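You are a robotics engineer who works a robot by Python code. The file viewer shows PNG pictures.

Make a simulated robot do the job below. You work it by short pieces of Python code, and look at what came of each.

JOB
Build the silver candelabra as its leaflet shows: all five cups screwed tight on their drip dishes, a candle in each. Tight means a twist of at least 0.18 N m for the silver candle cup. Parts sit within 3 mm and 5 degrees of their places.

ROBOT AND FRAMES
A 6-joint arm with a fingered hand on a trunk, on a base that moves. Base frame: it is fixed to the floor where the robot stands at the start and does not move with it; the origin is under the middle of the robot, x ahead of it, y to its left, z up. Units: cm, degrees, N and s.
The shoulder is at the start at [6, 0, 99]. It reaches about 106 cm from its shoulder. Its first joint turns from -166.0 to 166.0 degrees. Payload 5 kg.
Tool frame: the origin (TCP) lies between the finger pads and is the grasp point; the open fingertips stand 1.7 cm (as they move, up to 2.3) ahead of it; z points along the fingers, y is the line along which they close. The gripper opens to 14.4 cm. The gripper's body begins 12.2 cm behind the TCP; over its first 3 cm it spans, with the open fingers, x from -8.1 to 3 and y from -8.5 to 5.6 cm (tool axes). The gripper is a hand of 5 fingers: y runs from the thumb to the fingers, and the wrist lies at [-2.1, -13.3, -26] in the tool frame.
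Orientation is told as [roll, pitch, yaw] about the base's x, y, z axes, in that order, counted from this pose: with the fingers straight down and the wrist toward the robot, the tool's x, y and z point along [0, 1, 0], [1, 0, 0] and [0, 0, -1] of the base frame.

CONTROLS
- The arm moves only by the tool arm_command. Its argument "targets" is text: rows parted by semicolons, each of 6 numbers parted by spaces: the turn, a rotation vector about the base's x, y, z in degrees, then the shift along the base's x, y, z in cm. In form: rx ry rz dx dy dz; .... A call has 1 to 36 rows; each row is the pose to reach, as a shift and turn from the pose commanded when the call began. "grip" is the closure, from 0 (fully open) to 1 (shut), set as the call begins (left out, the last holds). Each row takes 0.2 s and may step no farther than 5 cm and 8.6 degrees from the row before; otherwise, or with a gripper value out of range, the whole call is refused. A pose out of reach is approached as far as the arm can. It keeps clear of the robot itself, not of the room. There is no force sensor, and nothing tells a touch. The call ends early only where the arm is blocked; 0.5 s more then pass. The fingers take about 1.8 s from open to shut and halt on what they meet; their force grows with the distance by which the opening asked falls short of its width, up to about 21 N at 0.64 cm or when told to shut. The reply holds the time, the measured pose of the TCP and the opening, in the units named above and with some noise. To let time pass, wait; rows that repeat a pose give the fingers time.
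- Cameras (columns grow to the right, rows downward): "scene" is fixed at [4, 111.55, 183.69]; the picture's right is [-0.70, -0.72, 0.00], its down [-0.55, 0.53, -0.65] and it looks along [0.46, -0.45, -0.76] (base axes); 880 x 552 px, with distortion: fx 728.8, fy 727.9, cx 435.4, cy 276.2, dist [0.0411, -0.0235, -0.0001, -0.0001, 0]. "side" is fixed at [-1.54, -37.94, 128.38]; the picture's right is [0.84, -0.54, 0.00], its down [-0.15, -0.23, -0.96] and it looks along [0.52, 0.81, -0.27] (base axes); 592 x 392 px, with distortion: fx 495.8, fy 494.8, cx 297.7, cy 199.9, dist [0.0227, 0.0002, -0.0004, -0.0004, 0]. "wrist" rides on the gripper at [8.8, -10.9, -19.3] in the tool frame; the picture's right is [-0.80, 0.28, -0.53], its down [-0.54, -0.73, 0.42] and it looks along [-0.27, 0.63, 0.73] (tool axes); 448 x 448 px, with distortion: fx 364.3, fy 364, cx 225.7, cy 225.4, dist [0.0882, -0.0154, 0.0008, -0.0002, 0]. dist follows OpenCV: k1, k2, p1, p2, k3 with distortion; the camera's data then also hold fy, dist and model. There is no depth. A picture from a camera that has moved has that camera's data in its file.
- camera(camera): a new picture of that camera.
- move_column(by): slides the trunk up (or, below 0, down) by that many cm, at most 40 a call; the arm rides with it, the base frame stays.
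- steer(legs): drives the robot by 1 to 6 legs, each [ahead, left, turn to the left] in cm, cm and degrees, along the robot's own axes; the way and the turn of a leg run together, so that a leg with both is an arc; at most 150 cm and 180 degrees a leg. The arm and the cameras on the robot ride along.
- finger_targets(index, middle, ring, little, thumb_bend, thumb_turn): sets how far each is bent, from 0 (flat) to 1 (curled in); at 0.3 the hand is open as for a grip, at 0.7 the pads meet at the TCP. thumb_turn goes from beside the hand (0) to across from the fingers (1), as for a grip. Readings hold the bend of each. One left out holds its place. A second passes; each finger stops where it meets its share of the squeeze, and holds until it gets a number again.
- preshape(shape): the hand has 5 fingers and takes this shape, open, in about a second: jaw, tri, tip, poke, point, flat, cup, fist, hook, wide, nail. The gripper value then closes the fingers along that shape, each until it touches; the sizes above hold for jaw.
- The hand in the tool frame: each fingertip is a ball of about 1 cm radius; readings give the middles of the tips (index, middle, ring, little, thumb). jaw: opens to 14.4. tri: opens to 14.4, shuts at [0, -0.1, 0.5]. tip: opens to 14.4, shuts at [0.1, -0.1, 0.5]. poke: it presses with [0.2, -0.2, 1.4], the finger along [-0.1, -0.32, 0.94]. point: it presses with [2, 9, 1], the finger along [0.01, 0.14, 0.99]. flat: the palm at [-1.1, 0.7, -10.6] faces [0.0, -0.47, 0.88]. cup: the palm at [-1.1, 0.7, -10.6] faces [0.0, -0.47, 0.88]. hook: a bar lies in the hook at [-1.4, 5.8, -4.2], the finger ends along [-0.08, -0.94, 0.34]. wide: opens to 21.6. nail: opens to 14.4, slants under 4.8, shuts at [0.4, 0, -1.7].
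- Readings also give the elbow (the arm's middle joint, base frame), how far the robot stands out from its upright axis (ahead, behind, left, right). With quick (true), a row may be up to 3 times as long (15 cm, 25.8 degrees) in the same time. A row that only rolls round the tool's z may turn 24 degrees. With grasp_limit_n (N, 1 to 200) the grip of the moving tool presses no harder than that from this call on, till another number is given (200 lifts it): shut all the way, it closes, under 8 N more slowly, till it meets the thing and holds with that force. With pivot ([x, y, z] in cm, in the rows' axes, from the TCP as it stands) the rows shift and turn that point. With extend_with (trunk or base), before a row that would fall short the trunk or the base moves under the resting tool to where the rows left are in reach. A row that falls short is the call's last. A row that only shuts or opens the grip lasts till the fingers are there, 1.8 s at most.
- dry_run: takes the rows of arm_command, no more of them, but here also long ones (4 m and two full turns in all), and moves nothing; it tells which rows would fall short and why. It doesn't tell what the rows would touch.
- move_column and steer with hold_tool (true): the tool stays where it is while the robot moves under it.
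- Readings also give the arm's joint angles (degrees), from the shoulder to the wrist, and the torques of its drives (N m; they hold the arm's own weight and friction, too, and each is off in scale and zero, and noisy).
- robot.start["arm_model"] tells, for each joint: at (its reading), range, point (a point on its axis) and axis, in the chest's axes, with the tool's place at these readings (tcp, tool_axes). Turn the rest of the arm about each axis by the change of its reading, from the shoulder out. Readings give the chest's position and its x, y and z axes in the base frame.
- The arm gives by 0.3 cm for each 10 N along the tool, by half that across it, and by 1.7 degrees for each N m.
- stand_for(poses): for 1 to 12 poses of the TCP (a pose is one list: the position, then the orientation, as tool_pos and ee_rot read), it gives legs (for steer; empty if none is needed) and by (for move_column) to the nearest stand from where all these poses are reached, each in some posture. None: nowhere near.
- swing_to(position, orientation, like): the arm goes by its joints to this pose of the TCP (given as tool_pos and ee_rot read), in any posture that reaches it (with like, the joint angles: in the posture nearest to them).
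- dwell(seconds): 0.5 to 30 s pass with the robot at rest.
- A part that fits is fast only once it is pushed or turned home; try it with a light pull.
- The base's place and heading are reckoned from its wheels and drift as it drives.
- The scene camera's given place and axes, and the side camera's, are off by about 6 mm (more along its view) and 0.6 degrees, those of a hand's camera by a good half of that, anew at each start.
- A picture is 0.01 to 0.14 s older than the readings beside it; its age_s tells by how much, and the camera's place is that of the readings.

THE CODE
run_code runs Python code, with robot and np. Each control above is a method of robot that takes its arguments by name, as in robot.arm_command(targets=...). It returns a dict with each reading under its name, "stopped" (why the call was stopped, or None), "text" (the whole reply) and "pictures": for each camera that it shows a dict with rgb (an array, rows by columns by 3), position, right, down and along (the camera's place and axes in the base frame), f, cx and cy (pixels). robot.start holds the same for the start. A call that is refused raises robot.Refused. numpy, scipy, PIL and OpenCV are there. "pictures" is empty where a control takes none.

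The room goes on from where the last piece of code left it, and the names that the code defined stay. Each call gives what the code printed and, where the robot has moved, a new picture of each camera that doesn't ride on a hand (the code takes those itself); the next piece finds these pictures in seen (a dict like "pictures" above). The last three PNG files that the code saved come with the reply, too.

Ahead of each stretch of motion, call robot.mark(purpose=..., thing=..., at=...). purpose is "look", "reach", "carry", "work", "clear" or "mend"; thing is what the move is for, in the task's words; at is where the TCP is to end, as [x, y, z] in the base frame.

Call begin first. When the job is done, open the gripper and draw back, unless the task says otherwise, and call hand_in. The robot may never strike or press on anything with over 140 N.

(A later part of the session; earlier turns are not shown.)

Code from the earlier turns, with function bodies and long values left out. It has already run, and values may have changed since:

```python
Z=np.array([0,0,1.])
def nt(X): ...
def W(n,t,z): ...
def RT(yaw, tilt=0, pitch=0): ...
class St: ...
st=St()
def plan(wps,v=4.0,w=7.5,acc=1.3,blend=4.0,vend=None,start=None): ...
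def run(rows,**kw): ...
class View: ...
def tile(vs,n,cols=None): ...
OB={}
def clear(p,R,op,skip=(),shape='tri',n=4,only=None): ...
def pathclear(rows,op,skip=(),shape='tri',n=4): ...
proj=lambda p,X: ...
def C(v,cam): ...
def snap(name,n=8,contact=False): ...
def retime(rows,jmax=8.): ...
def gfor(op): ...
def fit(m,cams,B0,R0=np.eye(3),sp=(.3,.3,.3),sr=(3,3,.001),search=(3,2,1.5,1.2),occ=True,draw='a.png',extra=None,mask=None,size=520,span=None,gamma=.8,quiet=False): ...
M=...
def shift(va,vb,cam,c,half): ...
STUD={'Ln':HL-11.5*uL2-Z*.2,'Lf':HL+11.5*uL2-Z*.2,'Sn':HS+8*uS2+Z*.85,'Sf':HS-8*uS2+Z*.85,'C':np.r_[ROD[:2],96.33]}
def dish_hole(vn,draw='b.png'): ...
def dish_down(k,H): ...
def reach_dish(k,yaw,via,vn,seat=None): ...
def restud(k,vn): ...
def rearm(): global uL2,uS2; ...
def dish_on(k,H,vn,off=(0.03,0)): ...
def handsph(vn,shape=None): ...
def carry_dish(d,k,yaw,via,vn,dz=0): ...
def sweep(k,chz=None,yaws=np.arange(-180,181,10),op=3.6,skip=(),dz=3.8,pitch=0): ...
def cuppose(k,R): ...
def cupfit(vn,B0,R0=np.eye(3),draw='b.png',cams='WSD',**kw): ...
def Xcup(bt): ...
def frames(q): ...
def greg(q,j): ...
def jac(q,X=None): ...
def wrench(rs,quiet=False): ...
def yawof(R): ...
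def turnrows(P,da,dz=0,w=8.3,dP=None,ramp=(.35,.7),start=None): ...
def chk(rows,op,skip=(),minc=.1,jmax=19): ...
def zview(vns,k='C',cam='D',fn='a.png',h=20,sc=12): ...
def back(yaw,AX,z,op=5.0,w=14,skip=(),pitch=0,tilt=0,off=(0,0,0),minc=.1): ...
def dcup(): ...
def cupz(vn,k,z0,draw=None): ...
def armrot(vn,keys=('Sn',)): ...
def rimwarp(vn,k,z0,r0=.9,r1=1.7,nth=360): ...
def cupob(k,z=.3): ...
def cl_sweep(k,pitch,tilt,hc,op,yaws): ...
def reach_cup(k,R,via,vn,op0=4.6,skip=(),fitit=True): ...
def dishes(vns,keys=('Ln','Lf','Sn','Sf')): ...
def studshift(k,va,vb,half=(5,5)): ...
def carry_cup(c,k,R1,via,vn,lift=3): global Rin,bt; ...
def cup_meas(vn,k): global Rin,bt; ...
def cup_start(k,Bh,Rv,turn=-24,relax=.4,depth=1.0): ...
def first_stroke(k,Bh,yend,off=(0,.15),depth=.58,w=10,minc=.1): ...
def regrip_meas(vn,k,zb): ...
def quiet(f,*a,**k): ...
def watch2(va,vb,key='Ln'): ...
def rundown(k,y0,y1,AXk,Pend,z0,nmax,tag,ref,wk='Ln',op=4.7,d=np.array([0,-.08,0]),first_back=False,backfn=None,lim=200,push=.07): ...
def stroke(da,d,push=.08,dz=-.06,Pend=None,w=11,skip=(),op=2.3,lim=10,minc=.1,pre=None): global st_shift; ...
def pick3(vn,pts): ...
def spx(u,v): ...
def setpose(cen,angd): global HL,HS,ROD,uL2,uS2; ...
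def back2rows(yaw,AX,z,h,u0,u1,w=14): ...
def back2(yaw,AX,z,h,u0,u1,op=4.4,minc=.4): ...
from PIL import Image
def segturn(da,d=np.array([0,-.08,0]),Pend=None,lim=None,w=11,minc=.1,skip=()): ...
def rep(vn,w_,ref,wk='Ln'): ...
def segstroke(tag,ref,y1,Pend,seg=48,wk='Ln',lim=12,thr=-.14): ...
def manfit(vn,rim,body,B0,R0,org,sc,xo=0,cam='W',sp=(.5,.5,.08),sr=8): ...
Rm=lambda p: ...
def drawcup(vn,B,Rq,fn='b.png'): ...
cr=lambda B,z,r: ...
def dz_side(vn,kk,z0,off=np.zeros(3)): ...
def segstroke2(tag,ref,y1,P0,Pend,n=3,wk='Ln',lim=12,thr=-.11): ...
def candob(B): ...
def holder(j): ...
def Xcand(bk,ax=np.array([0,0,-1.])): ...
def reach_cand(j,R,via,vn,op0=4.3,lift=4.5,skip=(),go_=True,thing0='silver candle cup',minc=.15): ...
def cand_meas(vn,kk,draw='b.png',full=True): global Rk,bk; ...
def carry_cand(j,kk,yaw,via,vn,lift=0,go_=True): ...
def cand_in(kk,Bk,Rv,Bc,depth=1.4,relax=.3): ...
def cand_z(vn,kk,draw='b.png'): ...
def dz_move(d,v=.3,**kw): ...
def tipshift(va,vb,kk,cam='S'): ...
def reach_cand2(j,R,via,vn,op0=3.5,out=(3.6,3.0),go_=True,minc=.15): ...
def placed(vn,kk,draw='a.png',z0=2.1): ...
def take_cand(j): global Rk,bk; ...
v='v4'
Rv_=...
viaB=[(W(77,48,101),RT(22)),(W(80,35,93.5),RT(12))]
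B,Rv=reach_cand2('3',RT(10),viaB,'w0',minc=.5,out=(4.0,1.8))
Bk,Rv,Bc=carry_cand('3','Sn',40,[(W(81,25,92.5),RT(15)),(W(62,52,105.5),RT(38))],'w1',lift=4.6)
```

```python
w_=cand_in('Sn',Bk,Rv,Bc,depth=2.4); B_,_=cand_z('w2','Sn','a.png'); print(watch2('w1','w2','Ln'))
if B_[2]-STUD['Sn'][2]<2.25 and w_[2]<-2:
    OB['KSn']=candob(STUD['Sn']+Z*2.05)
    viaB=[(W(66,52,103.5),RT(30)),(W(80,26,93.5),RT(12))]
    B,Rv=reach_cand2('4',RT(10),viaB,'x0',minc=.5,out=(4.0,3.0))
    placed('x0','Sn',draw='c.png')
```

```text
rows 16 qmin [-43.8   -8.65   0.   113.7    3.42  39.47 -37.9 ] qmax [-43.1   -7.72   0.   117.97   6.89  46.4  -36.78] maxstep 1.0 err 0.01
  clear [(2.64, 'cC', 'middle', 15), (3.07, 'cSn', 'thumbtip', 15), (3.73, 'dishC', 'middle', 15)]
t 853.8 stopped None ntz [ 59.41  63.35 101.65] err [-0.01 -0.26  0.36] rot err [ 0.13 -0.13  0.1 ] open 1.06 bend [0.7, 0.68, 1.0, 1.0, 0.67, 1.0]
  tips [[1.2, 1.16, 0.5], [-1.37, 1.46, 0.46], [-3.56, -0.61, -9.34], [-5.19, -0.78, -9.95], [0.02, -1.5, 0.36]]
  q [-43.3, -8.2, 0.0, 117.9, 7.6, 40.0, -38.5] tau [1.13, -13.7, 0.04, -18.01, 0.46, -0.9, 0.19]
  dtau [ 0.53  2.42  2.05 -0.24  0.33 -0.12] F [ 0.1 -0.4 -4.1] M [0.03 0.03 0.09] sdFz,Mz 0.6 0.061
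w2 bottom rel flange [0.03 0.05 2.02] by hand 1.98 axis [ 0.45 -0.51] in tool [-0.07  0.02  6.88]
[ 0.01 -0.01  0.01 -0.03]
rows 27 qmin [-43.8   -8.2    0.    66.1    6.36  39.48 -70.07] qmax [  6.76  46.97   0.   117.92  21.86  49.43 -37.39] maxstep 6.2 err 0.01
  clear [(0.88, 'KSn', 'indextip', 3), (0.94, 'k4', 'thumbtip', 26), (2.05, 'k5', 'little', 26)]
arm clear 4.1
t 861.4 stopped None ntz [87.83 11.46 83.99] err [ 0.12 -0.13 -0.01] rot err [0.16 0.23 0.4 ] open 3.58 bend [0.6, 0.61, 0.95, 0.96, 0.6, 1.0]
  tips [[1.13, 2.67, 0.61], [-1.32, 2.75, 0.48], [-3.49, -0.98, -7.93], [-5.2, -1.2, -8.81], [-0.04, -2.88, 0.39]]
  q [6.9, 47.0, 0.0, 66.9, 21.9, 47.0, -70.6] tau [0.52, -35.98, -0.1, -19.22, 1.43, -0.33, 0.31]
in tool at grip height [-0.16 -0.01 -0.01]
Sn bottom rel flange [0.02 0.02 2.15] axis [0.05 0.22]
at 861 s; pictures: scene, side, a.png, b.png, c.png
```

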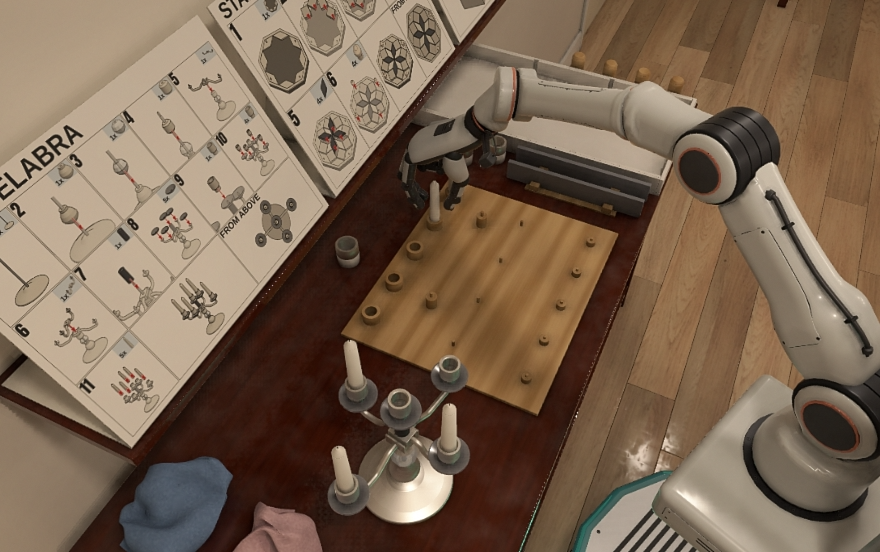

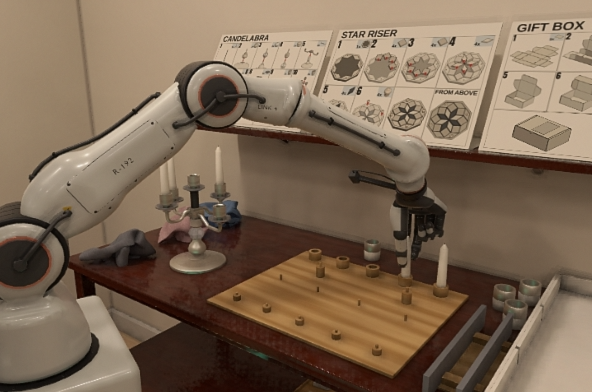

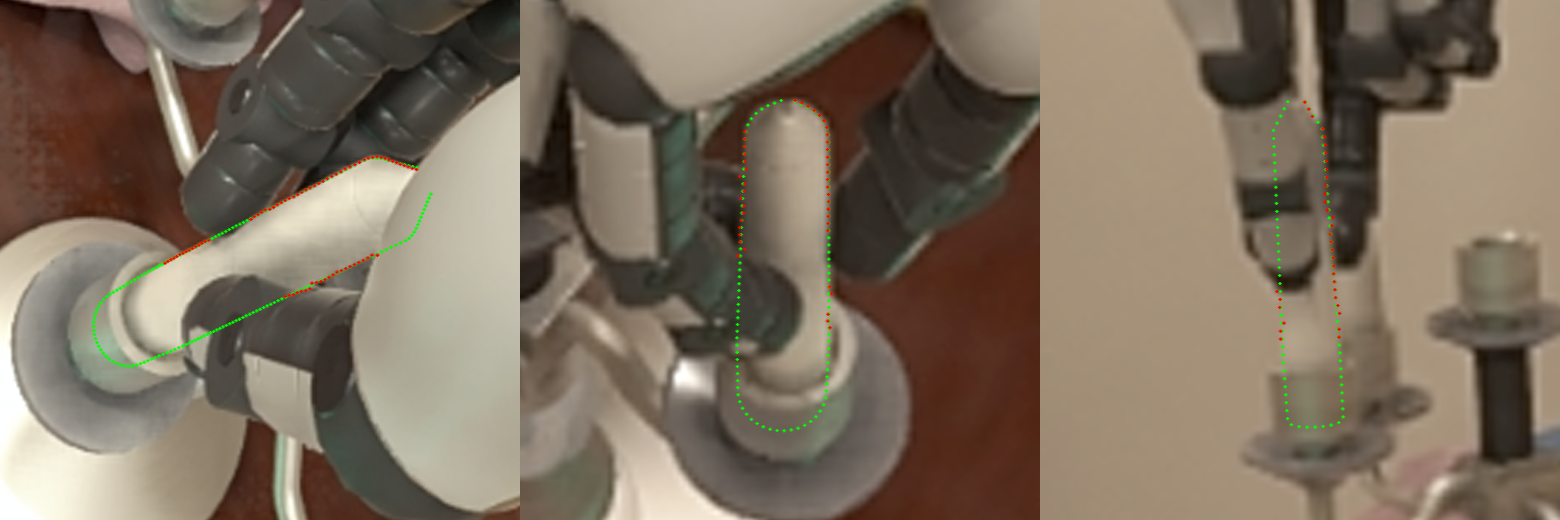

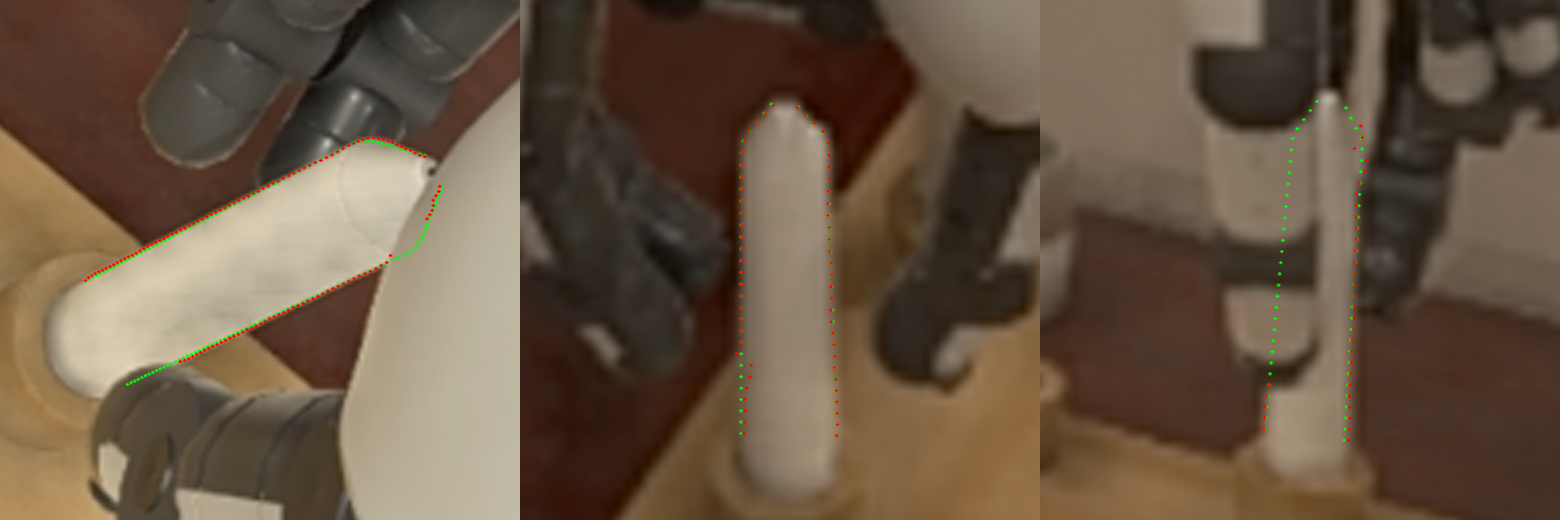

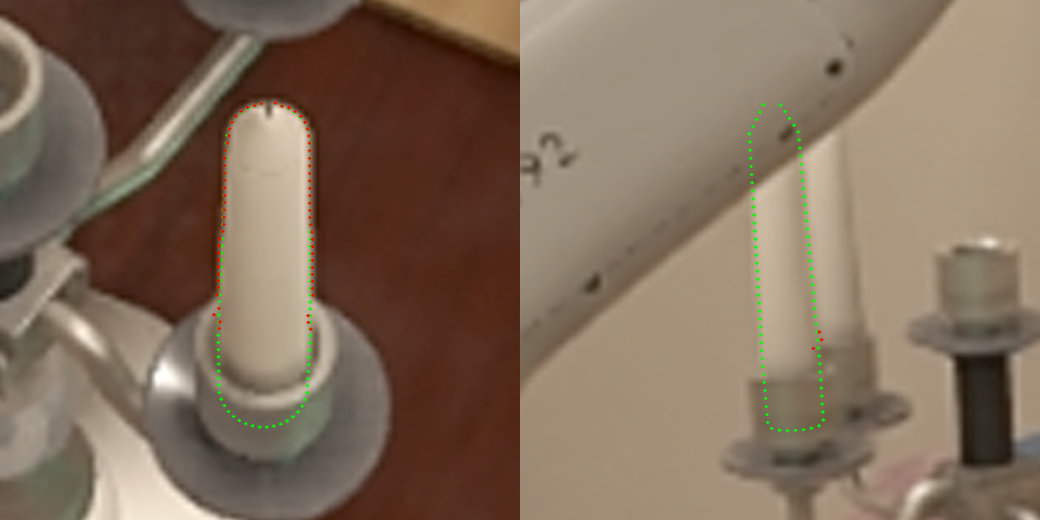

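```python
take_cand('4')
Bk,Rv,Bc=carry_cand('4','C',44,[(W(81,16.5,92.5),RT(13)),(W(67.5,51,109.5),RT(42))],'x1',lift=4.6)
```

```text
t 863.3 stopped None ntz [87.74 11.36 84.06] err [ 0.03 -0.24  0.06] rot err [0.18 0.13 0.4 ] open 0.71 bend [0.69, 0.68, 0.99, 1.0, 0.67, 1.0]
  tips [[1.22, 1.05, 0.63], [-1.19, 1.42, 0.61], [-3.44, -0.96, -8.71], [-5.06, -1.02, -9.47], [-0.05, -1.7, 0.46]]
  q [7.0, 47.1, 0.0, 66.8, 21.9, 47.0, -70.7] tau [0.8, -36.28, -0.2, -19.12, 1.36, -0.22, 0.27]
rows 24 qmin [-37.52  -0.67   0.    66.78   4.84  46.66 -73.68] qmax [  7.    47.1    0.   100.55  21.9   62.65 -50.68] maxstep 7.0 err 0.01
  clear [(2.09, 'shelf', 'palm', 7), (2.51, 'k5', 'little', 0), (3.63, 'KSf', 'middle', 23), (4.18, 'k4', 'middletip', 0)]
  OK
[(0.48, 'cC', 20), (3.3, 'rod', 20), (3.48, 'dishC', 20)]
arm clear 4.1
t 869.1 stopped None ntz [ 67.53  61.97 107.78] err [-0.01 -0.28  0.05] rot err [ 0.    0.14 -0.  ] open 0.71 bend [0.7, 0.68, 1.0, 1.0, 0.67, 1.0]
  tips [[1.22, 1.05, 0.63], [-1.19, 1.36, 0.61], [-3.53, -0.63, -9.34], [-5.24, -0.85, -9.97], [-0.03, -1.58, 0.35]]
  q [-36.7, 3.0, 0.0, 97.0, 6.7, 56.4, -52.1] tau [0.79, -21.24, -0.16, -20.15, 1.23, -0.87, 0.26]
  dtau [ 0.17 -0.27  0.08  0.08 -0.04 -0.05] F [0.1 0.  0.2] M [ 0.03 -0.    0.08] sdFz,Mz 0.5 0.055
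x1 candle rel cup [-0.05 -0.33  4.47] above rim 0.62 axis [1.3 0.8] cup rel [ 0.02 -0.02 -0.01] in tool [-0.17 -0.17  6.8 ]
at 869 s; pictures: scene, side, b.png
```

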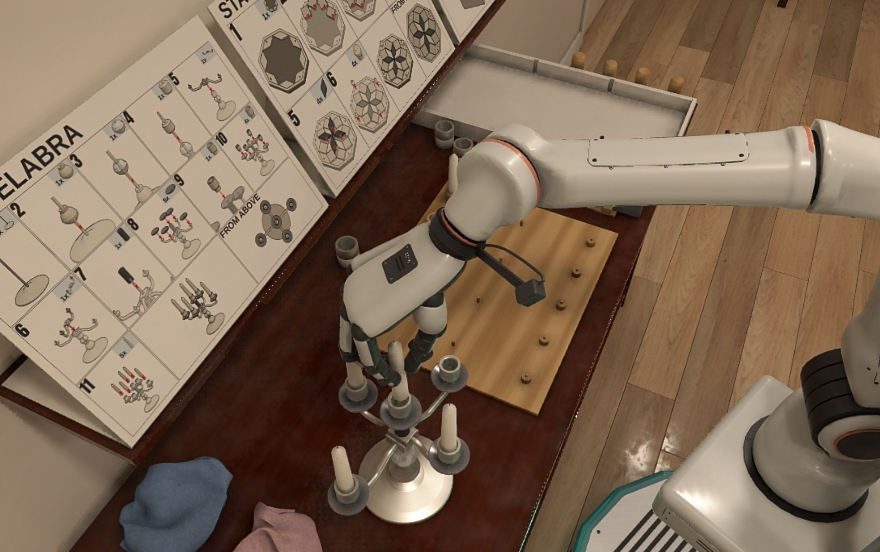

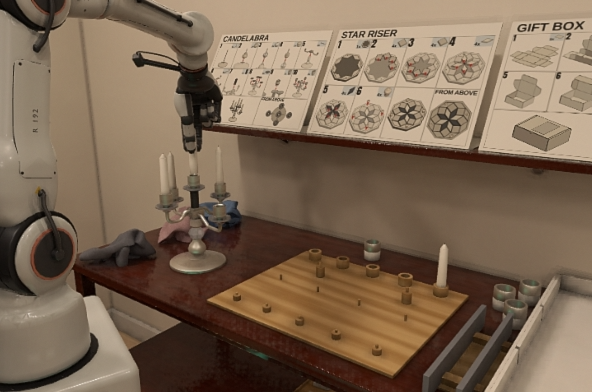

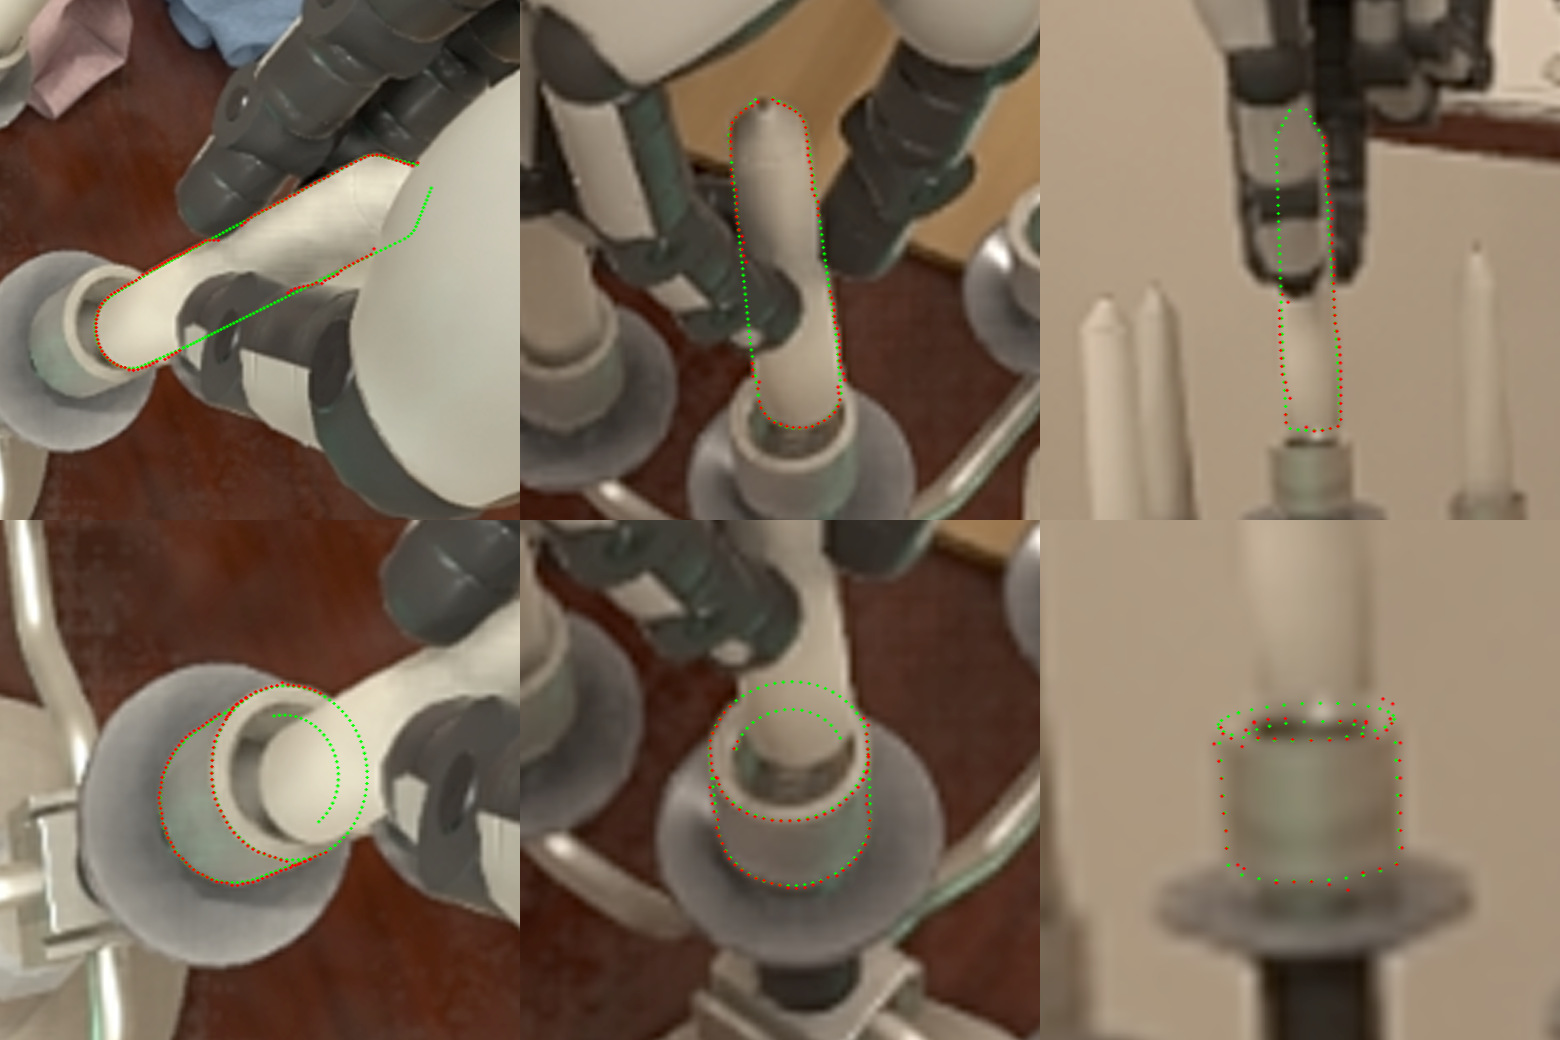

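```python
w_=cand_in('C',Bk,Rv,Bc,depth=2.4); B_,_=cand_z('x2','C','a.png'); print(watch2('x1','x2','Ln'))
OB['KC']=candob(STUD['C']+Z*2.05)
viaB=[(W(71.5,50,108),RT(32)),(W(80,17,93.5),RT(10))]
rows=reach_cand2('5',RT(6),viaB,'y0',minc=.5,out=(3.4,4.6),go_=False); print(pathclear(rows,3.5,n=6))
```

```text
rows 18 qmin [-37.37   2.56   0.    96.96   6.39  49.49 -52.37] qmax [-36.7    3.26   0.   101.69  10.62  56.4  -51.16] maxstep 0.9 err 0.01
  clear [(2.38, 'KSf', 'ring', 17), (2.9, 'cC', 'thumbtip', 17), (4.25, 'KSn', 'thumb', 17)]
t 873.0 stopped None ntz [ 67.48  62.18 105.21] err [ 0.01 -0.24  0.5 ] rot err [ 0.05  0.04 -0.  ] open 0.72 bend [0.7, 0.68, 1.0, 1.0, 0.67, 1.0]
  tips [[1.22, 1.05, 0.63], [-1.28, 1.27, 0.51], [-3.53, -0.63, -9.34], [-5.24, -0.85, -9.97], [-0.02, -1.73, 0.44]]
  q [-36.9, 2.7, 0.0, 101.6, 10.9, 50.0, -53.1] tau [0.61, -17.32, -0.01, -17.46, 0.46, -0.74, 0.22]
  dtau [ 0.    3.47  2.72 -0.67  0.12 -0.09] F [ 0.6 -0.3 -5.9] M [-0.05 -0.01 -0.04] sdFz,Mz 0.5 0.058
x2 bottom rel flange [-0.    0.04  1.99] by hand 1.95 axis [ 0.81 -0.4 ] in tool [-0.06 -0.21  6.76]
[ 0.   -0.01  0.02 -0.02]
rows 29 qmin [-37.36   2.7    0.    52.48   6.78  46.59 -69.41] qmax [ 12.46  54.6    0.   101.61  20.24  57.99 -52.35] maxstep 7.6 err 0.01
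  clear [(0.76, 'KC', 'thumbtip', 1), (0.95, 'k5', 'thumbtip', 28), (1.32, 'KSf', 'middle', 5)]
arm clear 4.2
[(0.76, 'KC', 'thumbtip', 1), (0.95, 'k5', 'thumbtip', 28), (1.32, 'KSf', 'middle', 5), (2.22, 'shelf', 'palm', 19), (3.09, 'cC', 'thumbtip', 0), (4.21, 'KSn', 'thumb', 0)]
at 873 s; pictures: scene, side, a.png
```

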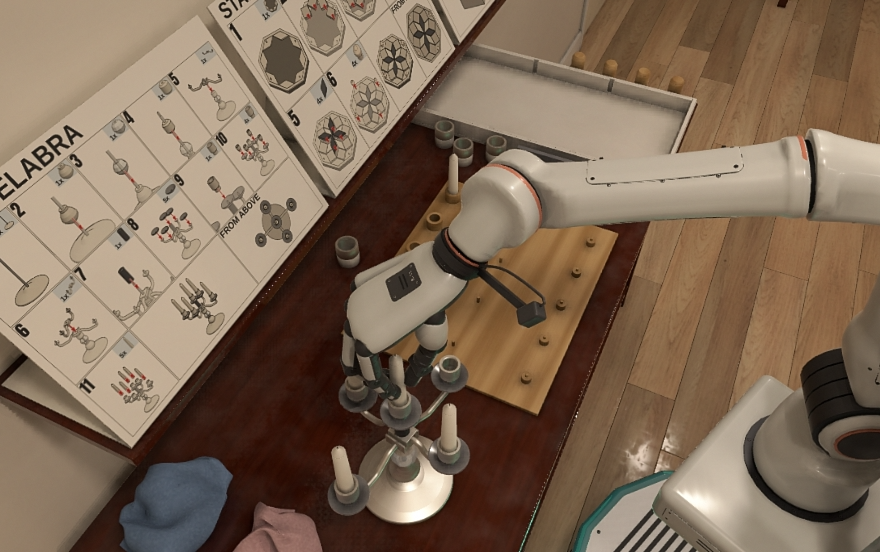

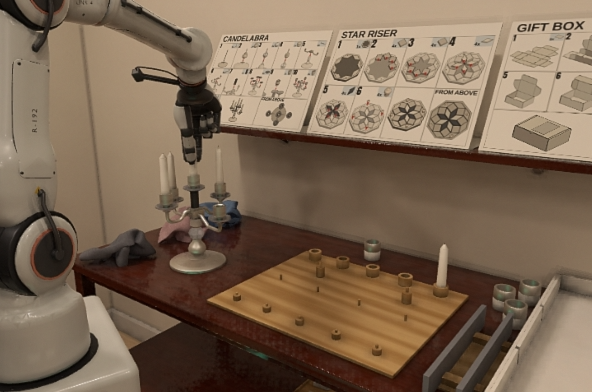

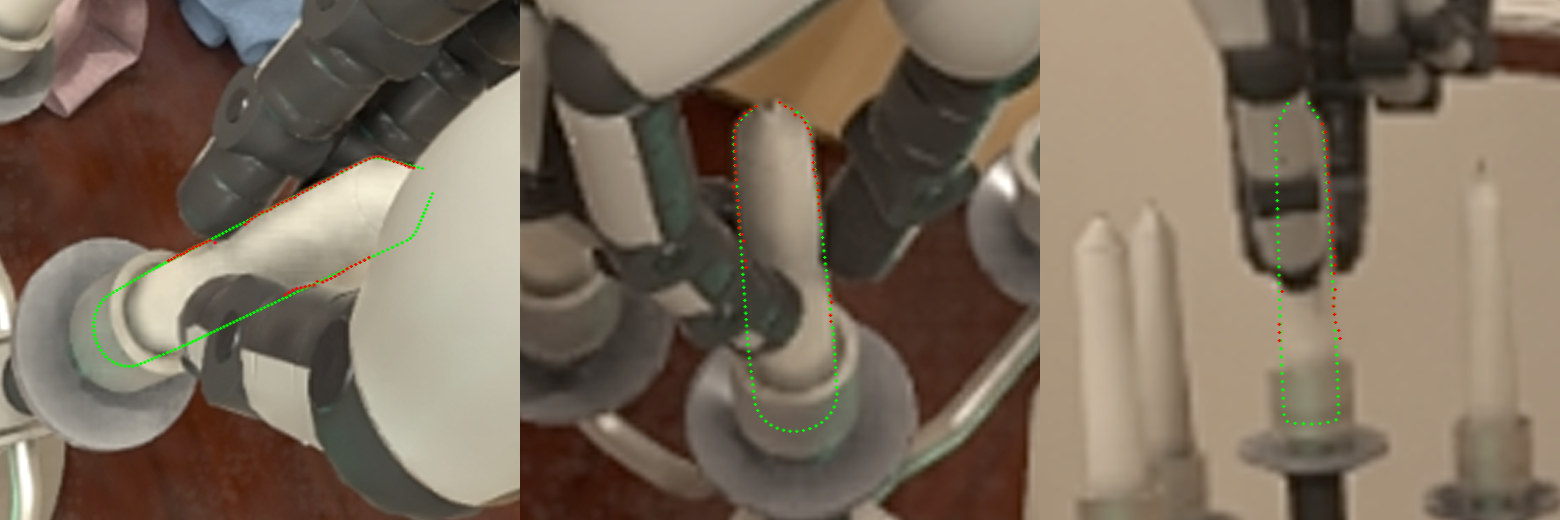

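```python
viaB=[(W(71,50,109),RT(32)),(W(80,17,93.5),RT(10))]
B,Rv=reach_cand2('5',RT(6),viaB,'y0',minc=.5,out=(3.0,5.4))
print([(y,clear(STUD['Ln']+Z*8.8,RT(y),3.5,n=1,skip=('cLn','dishLn'))[0]) for y in (0,10,20,30,40)])
Image.fromarray(C('y0','S')['rgb'][330:540,300:510]).resize((840,840),Image.LANCZOS).save('a.png')
```

```text
rows 29 qmin [-37.36   2.48   0.    52.48   5.97  46.68 -69.41] qmax [ 12.46  54.6    0.   101.61  20.23  58.85 -52.35] maxstep 7.6 err 0.01
  clear [(0.76, 'KC', 'thumbtip', 1), (0.95, 'k5', 'thumbtip', 28), (2.18, 'KSf', 'middletip', 5)]
arm clear 4.2
t 880.9 stopped None ntz [87.88  2.77 84.15] err [ 0.04 -0.04  0.15] rot err [ 0.01 -0.1   0.1 ] open 3.45 bend [0.61, 0.61, 0.95, 0.96, 0.6, 1.0]
  tips [[1.23, 2.78, 0.61], [-1.2, 2.69, 0.5], [-3.5, -0.97, -7.86], [-5.17, -1.12, -8.81], [0.02, -2.96, 0.35]]
  q [12.5, 54.6, 0.0, 53.7, 17.5, 53.1, -69.8] tau [0.52, -37.97, -0.08, -19.52, 1.36, -0.35, 0.35]
in tool at grip height [-0.24  0.03  0.06]
[(0, (6.56, 'dishC', 'indextip')), (10, (6.1, 'dishC', 'indextip')), (20, (5.59, 'dishC', 'index')), (30, (4.96, 'dishC', 'index')), (40, (4.44, 'dishC', 'index'))]
at 881 s; pictures: scene, side, b.png, a.png
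```

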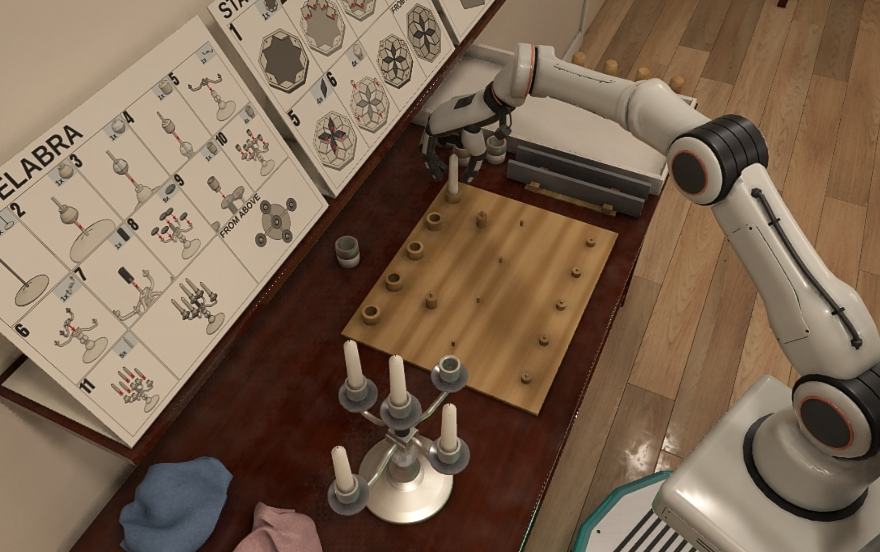

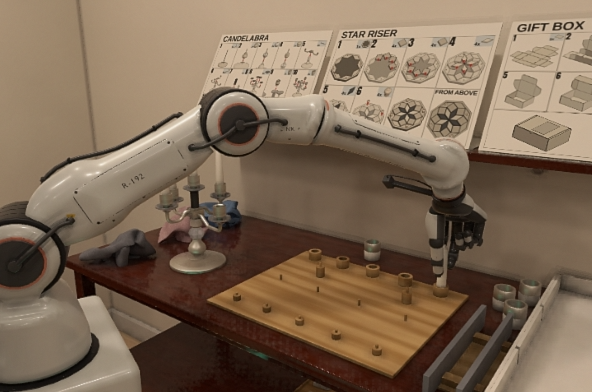

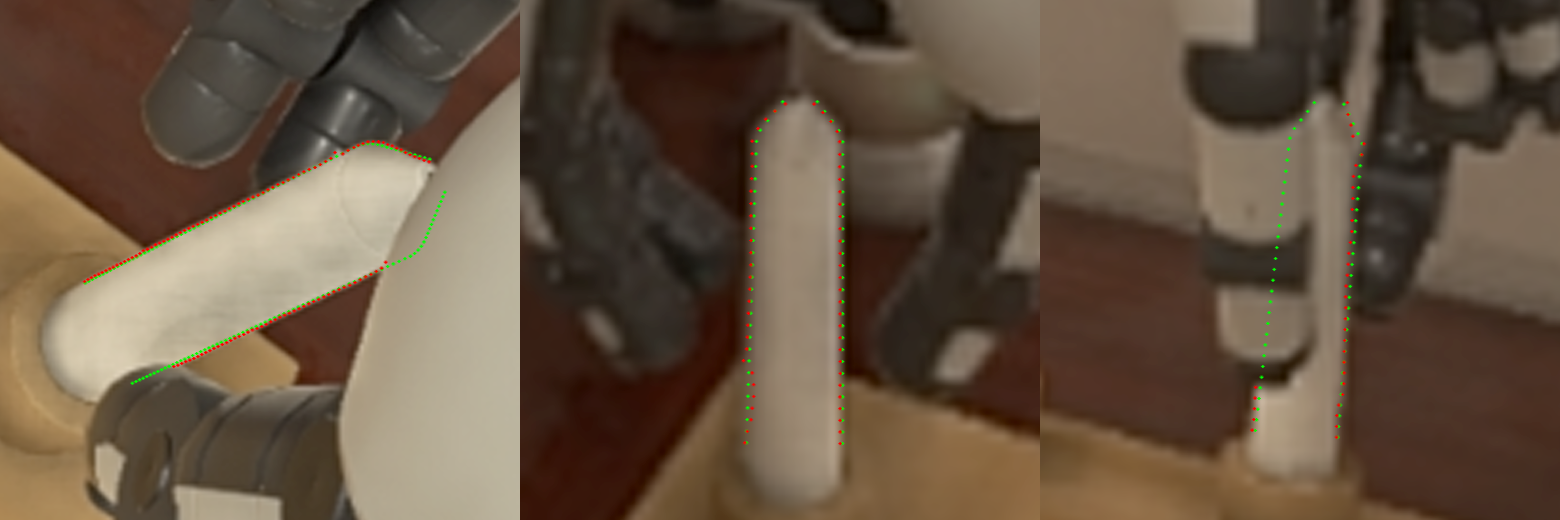

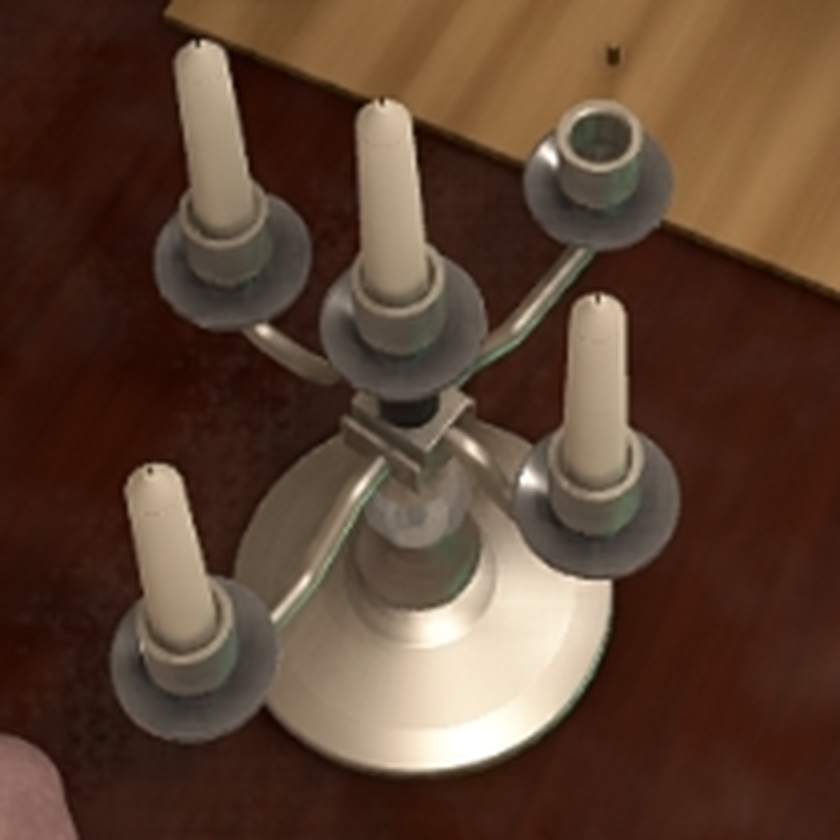

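```python
take_cand('5')
Bk,Rv,Bc=carry_cand('5','Ln',20,[(W(81,8,92.5),RT(8)),(W(67,42,103.5),RT(20))],'y1',lift=4.6)
```

```text
t 882.4 stopped None ntz [87.88  2.74 84.15] err [ 0.03 -0.07  0.15] rot err [ 0.01 -0.1   0.1 ] open 0.85 bend [0.69, 0.68, 0.95, 0.96, 0.66, 1.0]
  tips [[1.4, 1.04, 0.62], [-1.26, 1.38, 0.65], [-3.47, -1.05, -7.95], [-5.07, -1.29, -8.81], [0.04, -1.88, 0.37]]
  q [12.5, 54.6, 0.0, 53.7, 17.5, 53.2, -69.8] tau [0.57, -37.31, -0.11, -19.54, 1.5, -0.32, 0.31]
rows 24 qmin [-30.12  -7.41   0.    52.99  -1.46  40.47 -72.1 ] qmax [ 12.5   54.6    0.   115.71  20.83  56.3  -26.51] maxstep 7.7 err 0.01
  clear [(2.57, 'shelf', 'palm', 6), (4.15, 'k5', 'middletip', 0), (6.08, 'cLn', 'indextip', 23), (6.46, 'board', 'indextip', 0)]
  OK
[(0.48, 'cLn', 20), (3.41, 'L', 20), (3.48, 'dishLn', 20)]
arm clear 4.2
t 888.3 stopped None ntz [ 65.6   50.67 102.12] err [ 0.01 -0.24  0.03] rot err [ 0.15  0.16 -0.  ] open 0.7 bend [0.7, 0.68, 1.0, 1.0, 0.67, 1.0]
  tips [[1.34, 0.89, 0.67], [-1.34, 1.36, 0.55], [-3.57, -0.52, -9.27], [-5.16, -0.76, -10.04], [-0.07, -1.74, 0.38]]
  q [-29.4, -6.8, 0.0, 115.5, 0.5, 41.0, -27.9] tau [0.79, -16.68, -0.13, -20.17, 0.55, -1.44, 0.27]
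  dtau [ 0.22  0.04 -0.09  0.08 -0.06 -0.04] F [0.3 0.1 0. ] M [0.03 0.01 0.07] sdFz,Mz 0.6 0.059
y1 candle rel cup [-0.01 -0.23  4.39] above rim 0.54 axis [ 1.67 -0.23] cup rel [-0.04 -0.01  0.02] in tool [-0.18 -0.15  6.94]
at 888 s; pictures: scene, side, b.png
```

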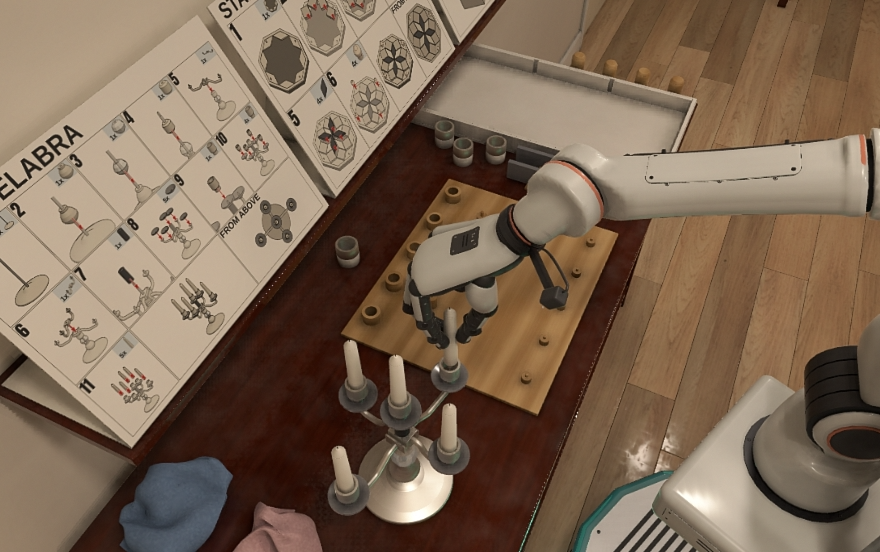

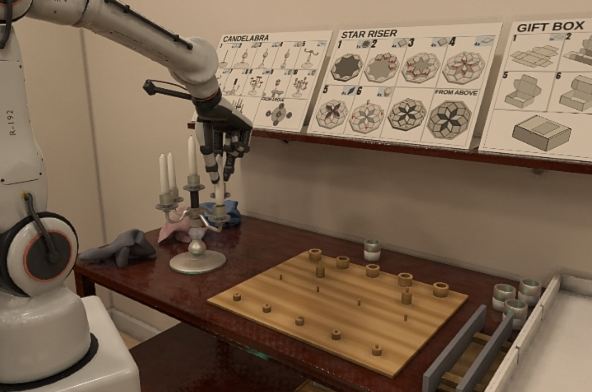

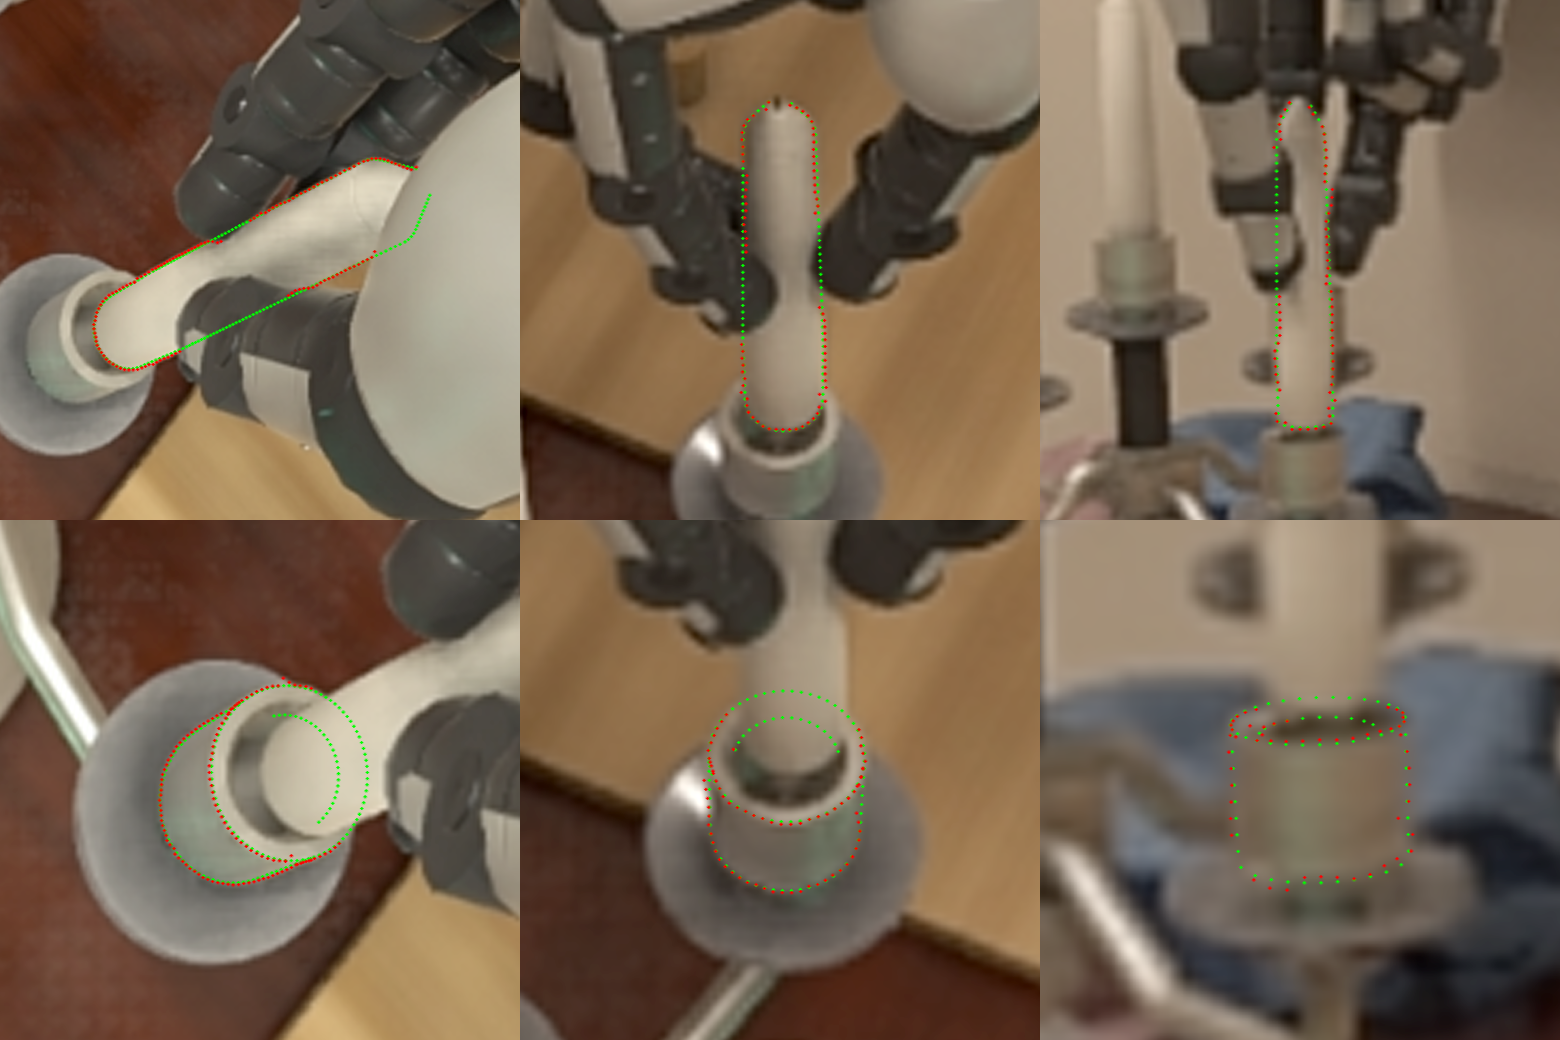

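```python
w_=cand_in('Ln',Bk,Rv,Bc,depth=2.4); B_,_=cand_z('y2','Ln','a.png'); print(watch2('y1','y2','Sn'))
if B_[2]-STUD['Ln'][2]<2.25 and w_[2]<-2:
    OB['KLn']=candob(STUD['Ln']+Z*2.05)
    pe=W(66,32,104); Re=RT(35)
    r0=[(st.pc+Z*.03,st.Rc),(st.pc+Z*.1,st.Rc)]
    wps=[(st.pc+Z*1.2-st.Rc[:,0]*.4,st.Rc,1.2),(st.pc-st.Rc[:,0]*5+Z*3,st.Rc,2.2),(pe,Re)]
    rows=retime(r0+plan(wps,blend=2.5,start=r0[-1],v=3.2)); chk(rows,5.0,minc=.5,jmax=11)
    robot.mark(purpose='clear',thing='candle',at=[float(x) for x in pe])
    run(rows,grip=gfor(5.0)); snap('z0')
    Image.fromarray(C('z0','W')['rgb']).resize((896,896),Image.LANCZOS).save('w.png')
    tile([View(C('z0','S'),(300,325,510,535),4.2,gamma=.9),View(C('z0','D'),(130,130,280,280),5.9,gamma=.9)],'b.png')
```

```text
rows 19 qmin [-30.49  -7.62   0.   115.5   -0.33  33.82 -27.9 ] qmax [-29.4   -6.42   0.   119.79   1.98  41.   -25.61] maxstep 1.1 err 0.01
  clear [(3.11, 'cLn', 'thumbtip', 18), (5.53, 'dishC', 'index', 18), (5.65, 'KC', 'palm', 18)]
t 892.6 stopped None ntz [65.44 50.88 99.48] err [-0.   -0.21  0.33] rot err [ 0.12  0.36 -0.1 ] open 0.72 bend [0.7, 0.68, 1.0, 1.0, 0.67, 1.0]
  tips [[1.25, 0.88, 0.52], [-1.3, 1.29, 0.57], [-3.57, -0.52, -9.27], [-5.16, -0.76, -10.04], [-0.07, -1.74, 0.38]]
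  q [-29.9, -6.4, 0.0, 119.4, 3.0, 34.7, -27.2] tau [0.8, -15.04, -0.01, -17.73, 0.13, -1.06, 0.26]
  dtau [ 0.24  1.62  2.12 -0.29  0.39 -0.05] F [-0.6 -0.8 -3.3] M [-0.01 -0.01 -0.05] sdFz,Mz 0.6 0.062
y2 bottom rel flange [-0.06 -0.01  2.02] by hand 1.94 axis [ 0.39 -0.87] in tool [-0.08 -0.16  6.86]
[-0.01 -0.   -0.01 -0.  ]
rows 14 qmin [-30.47  -6.75   0.   106.01   1.74  33.85 -88.08] qmax [ -0.36  -0.3    0.   119.72  18.12  66.09 -25.75] maxstep 7.5 err 0.01
  clear [(1.65, 'KLn', 'indextip', 3), (3.61, 'cLn', 'thumbtip', 0), (5.18, 'dishC', 'indextip', 0)]
t 897.1 stopped None ntz [ 65.97  31.76 103.99] err [-0.03 -0.24 -0.01] rot err [ 0.48 -0.16 -0.1 ] open 4.94 bend [0.56, 0.56, 0.95, 0.96, 0.56, 1.0]
  tips [[1.2, 3.53, 0.56], [-1.13, 3.55, 0.62], [-3.5, -1.03, -7.92], [-5.05, -1.13, -8.82], [0.02, -3.62, 0.42]]
  q [0.3, -0.2, 0.0, 106.1, 18.5, 66.6, -89.0] tau [0.18, -18.37, -0.13, -19.64, 1.86, 0.37, 0.31]
at 897 s; pictures: scene, side, a.png, w.png, b.png
```

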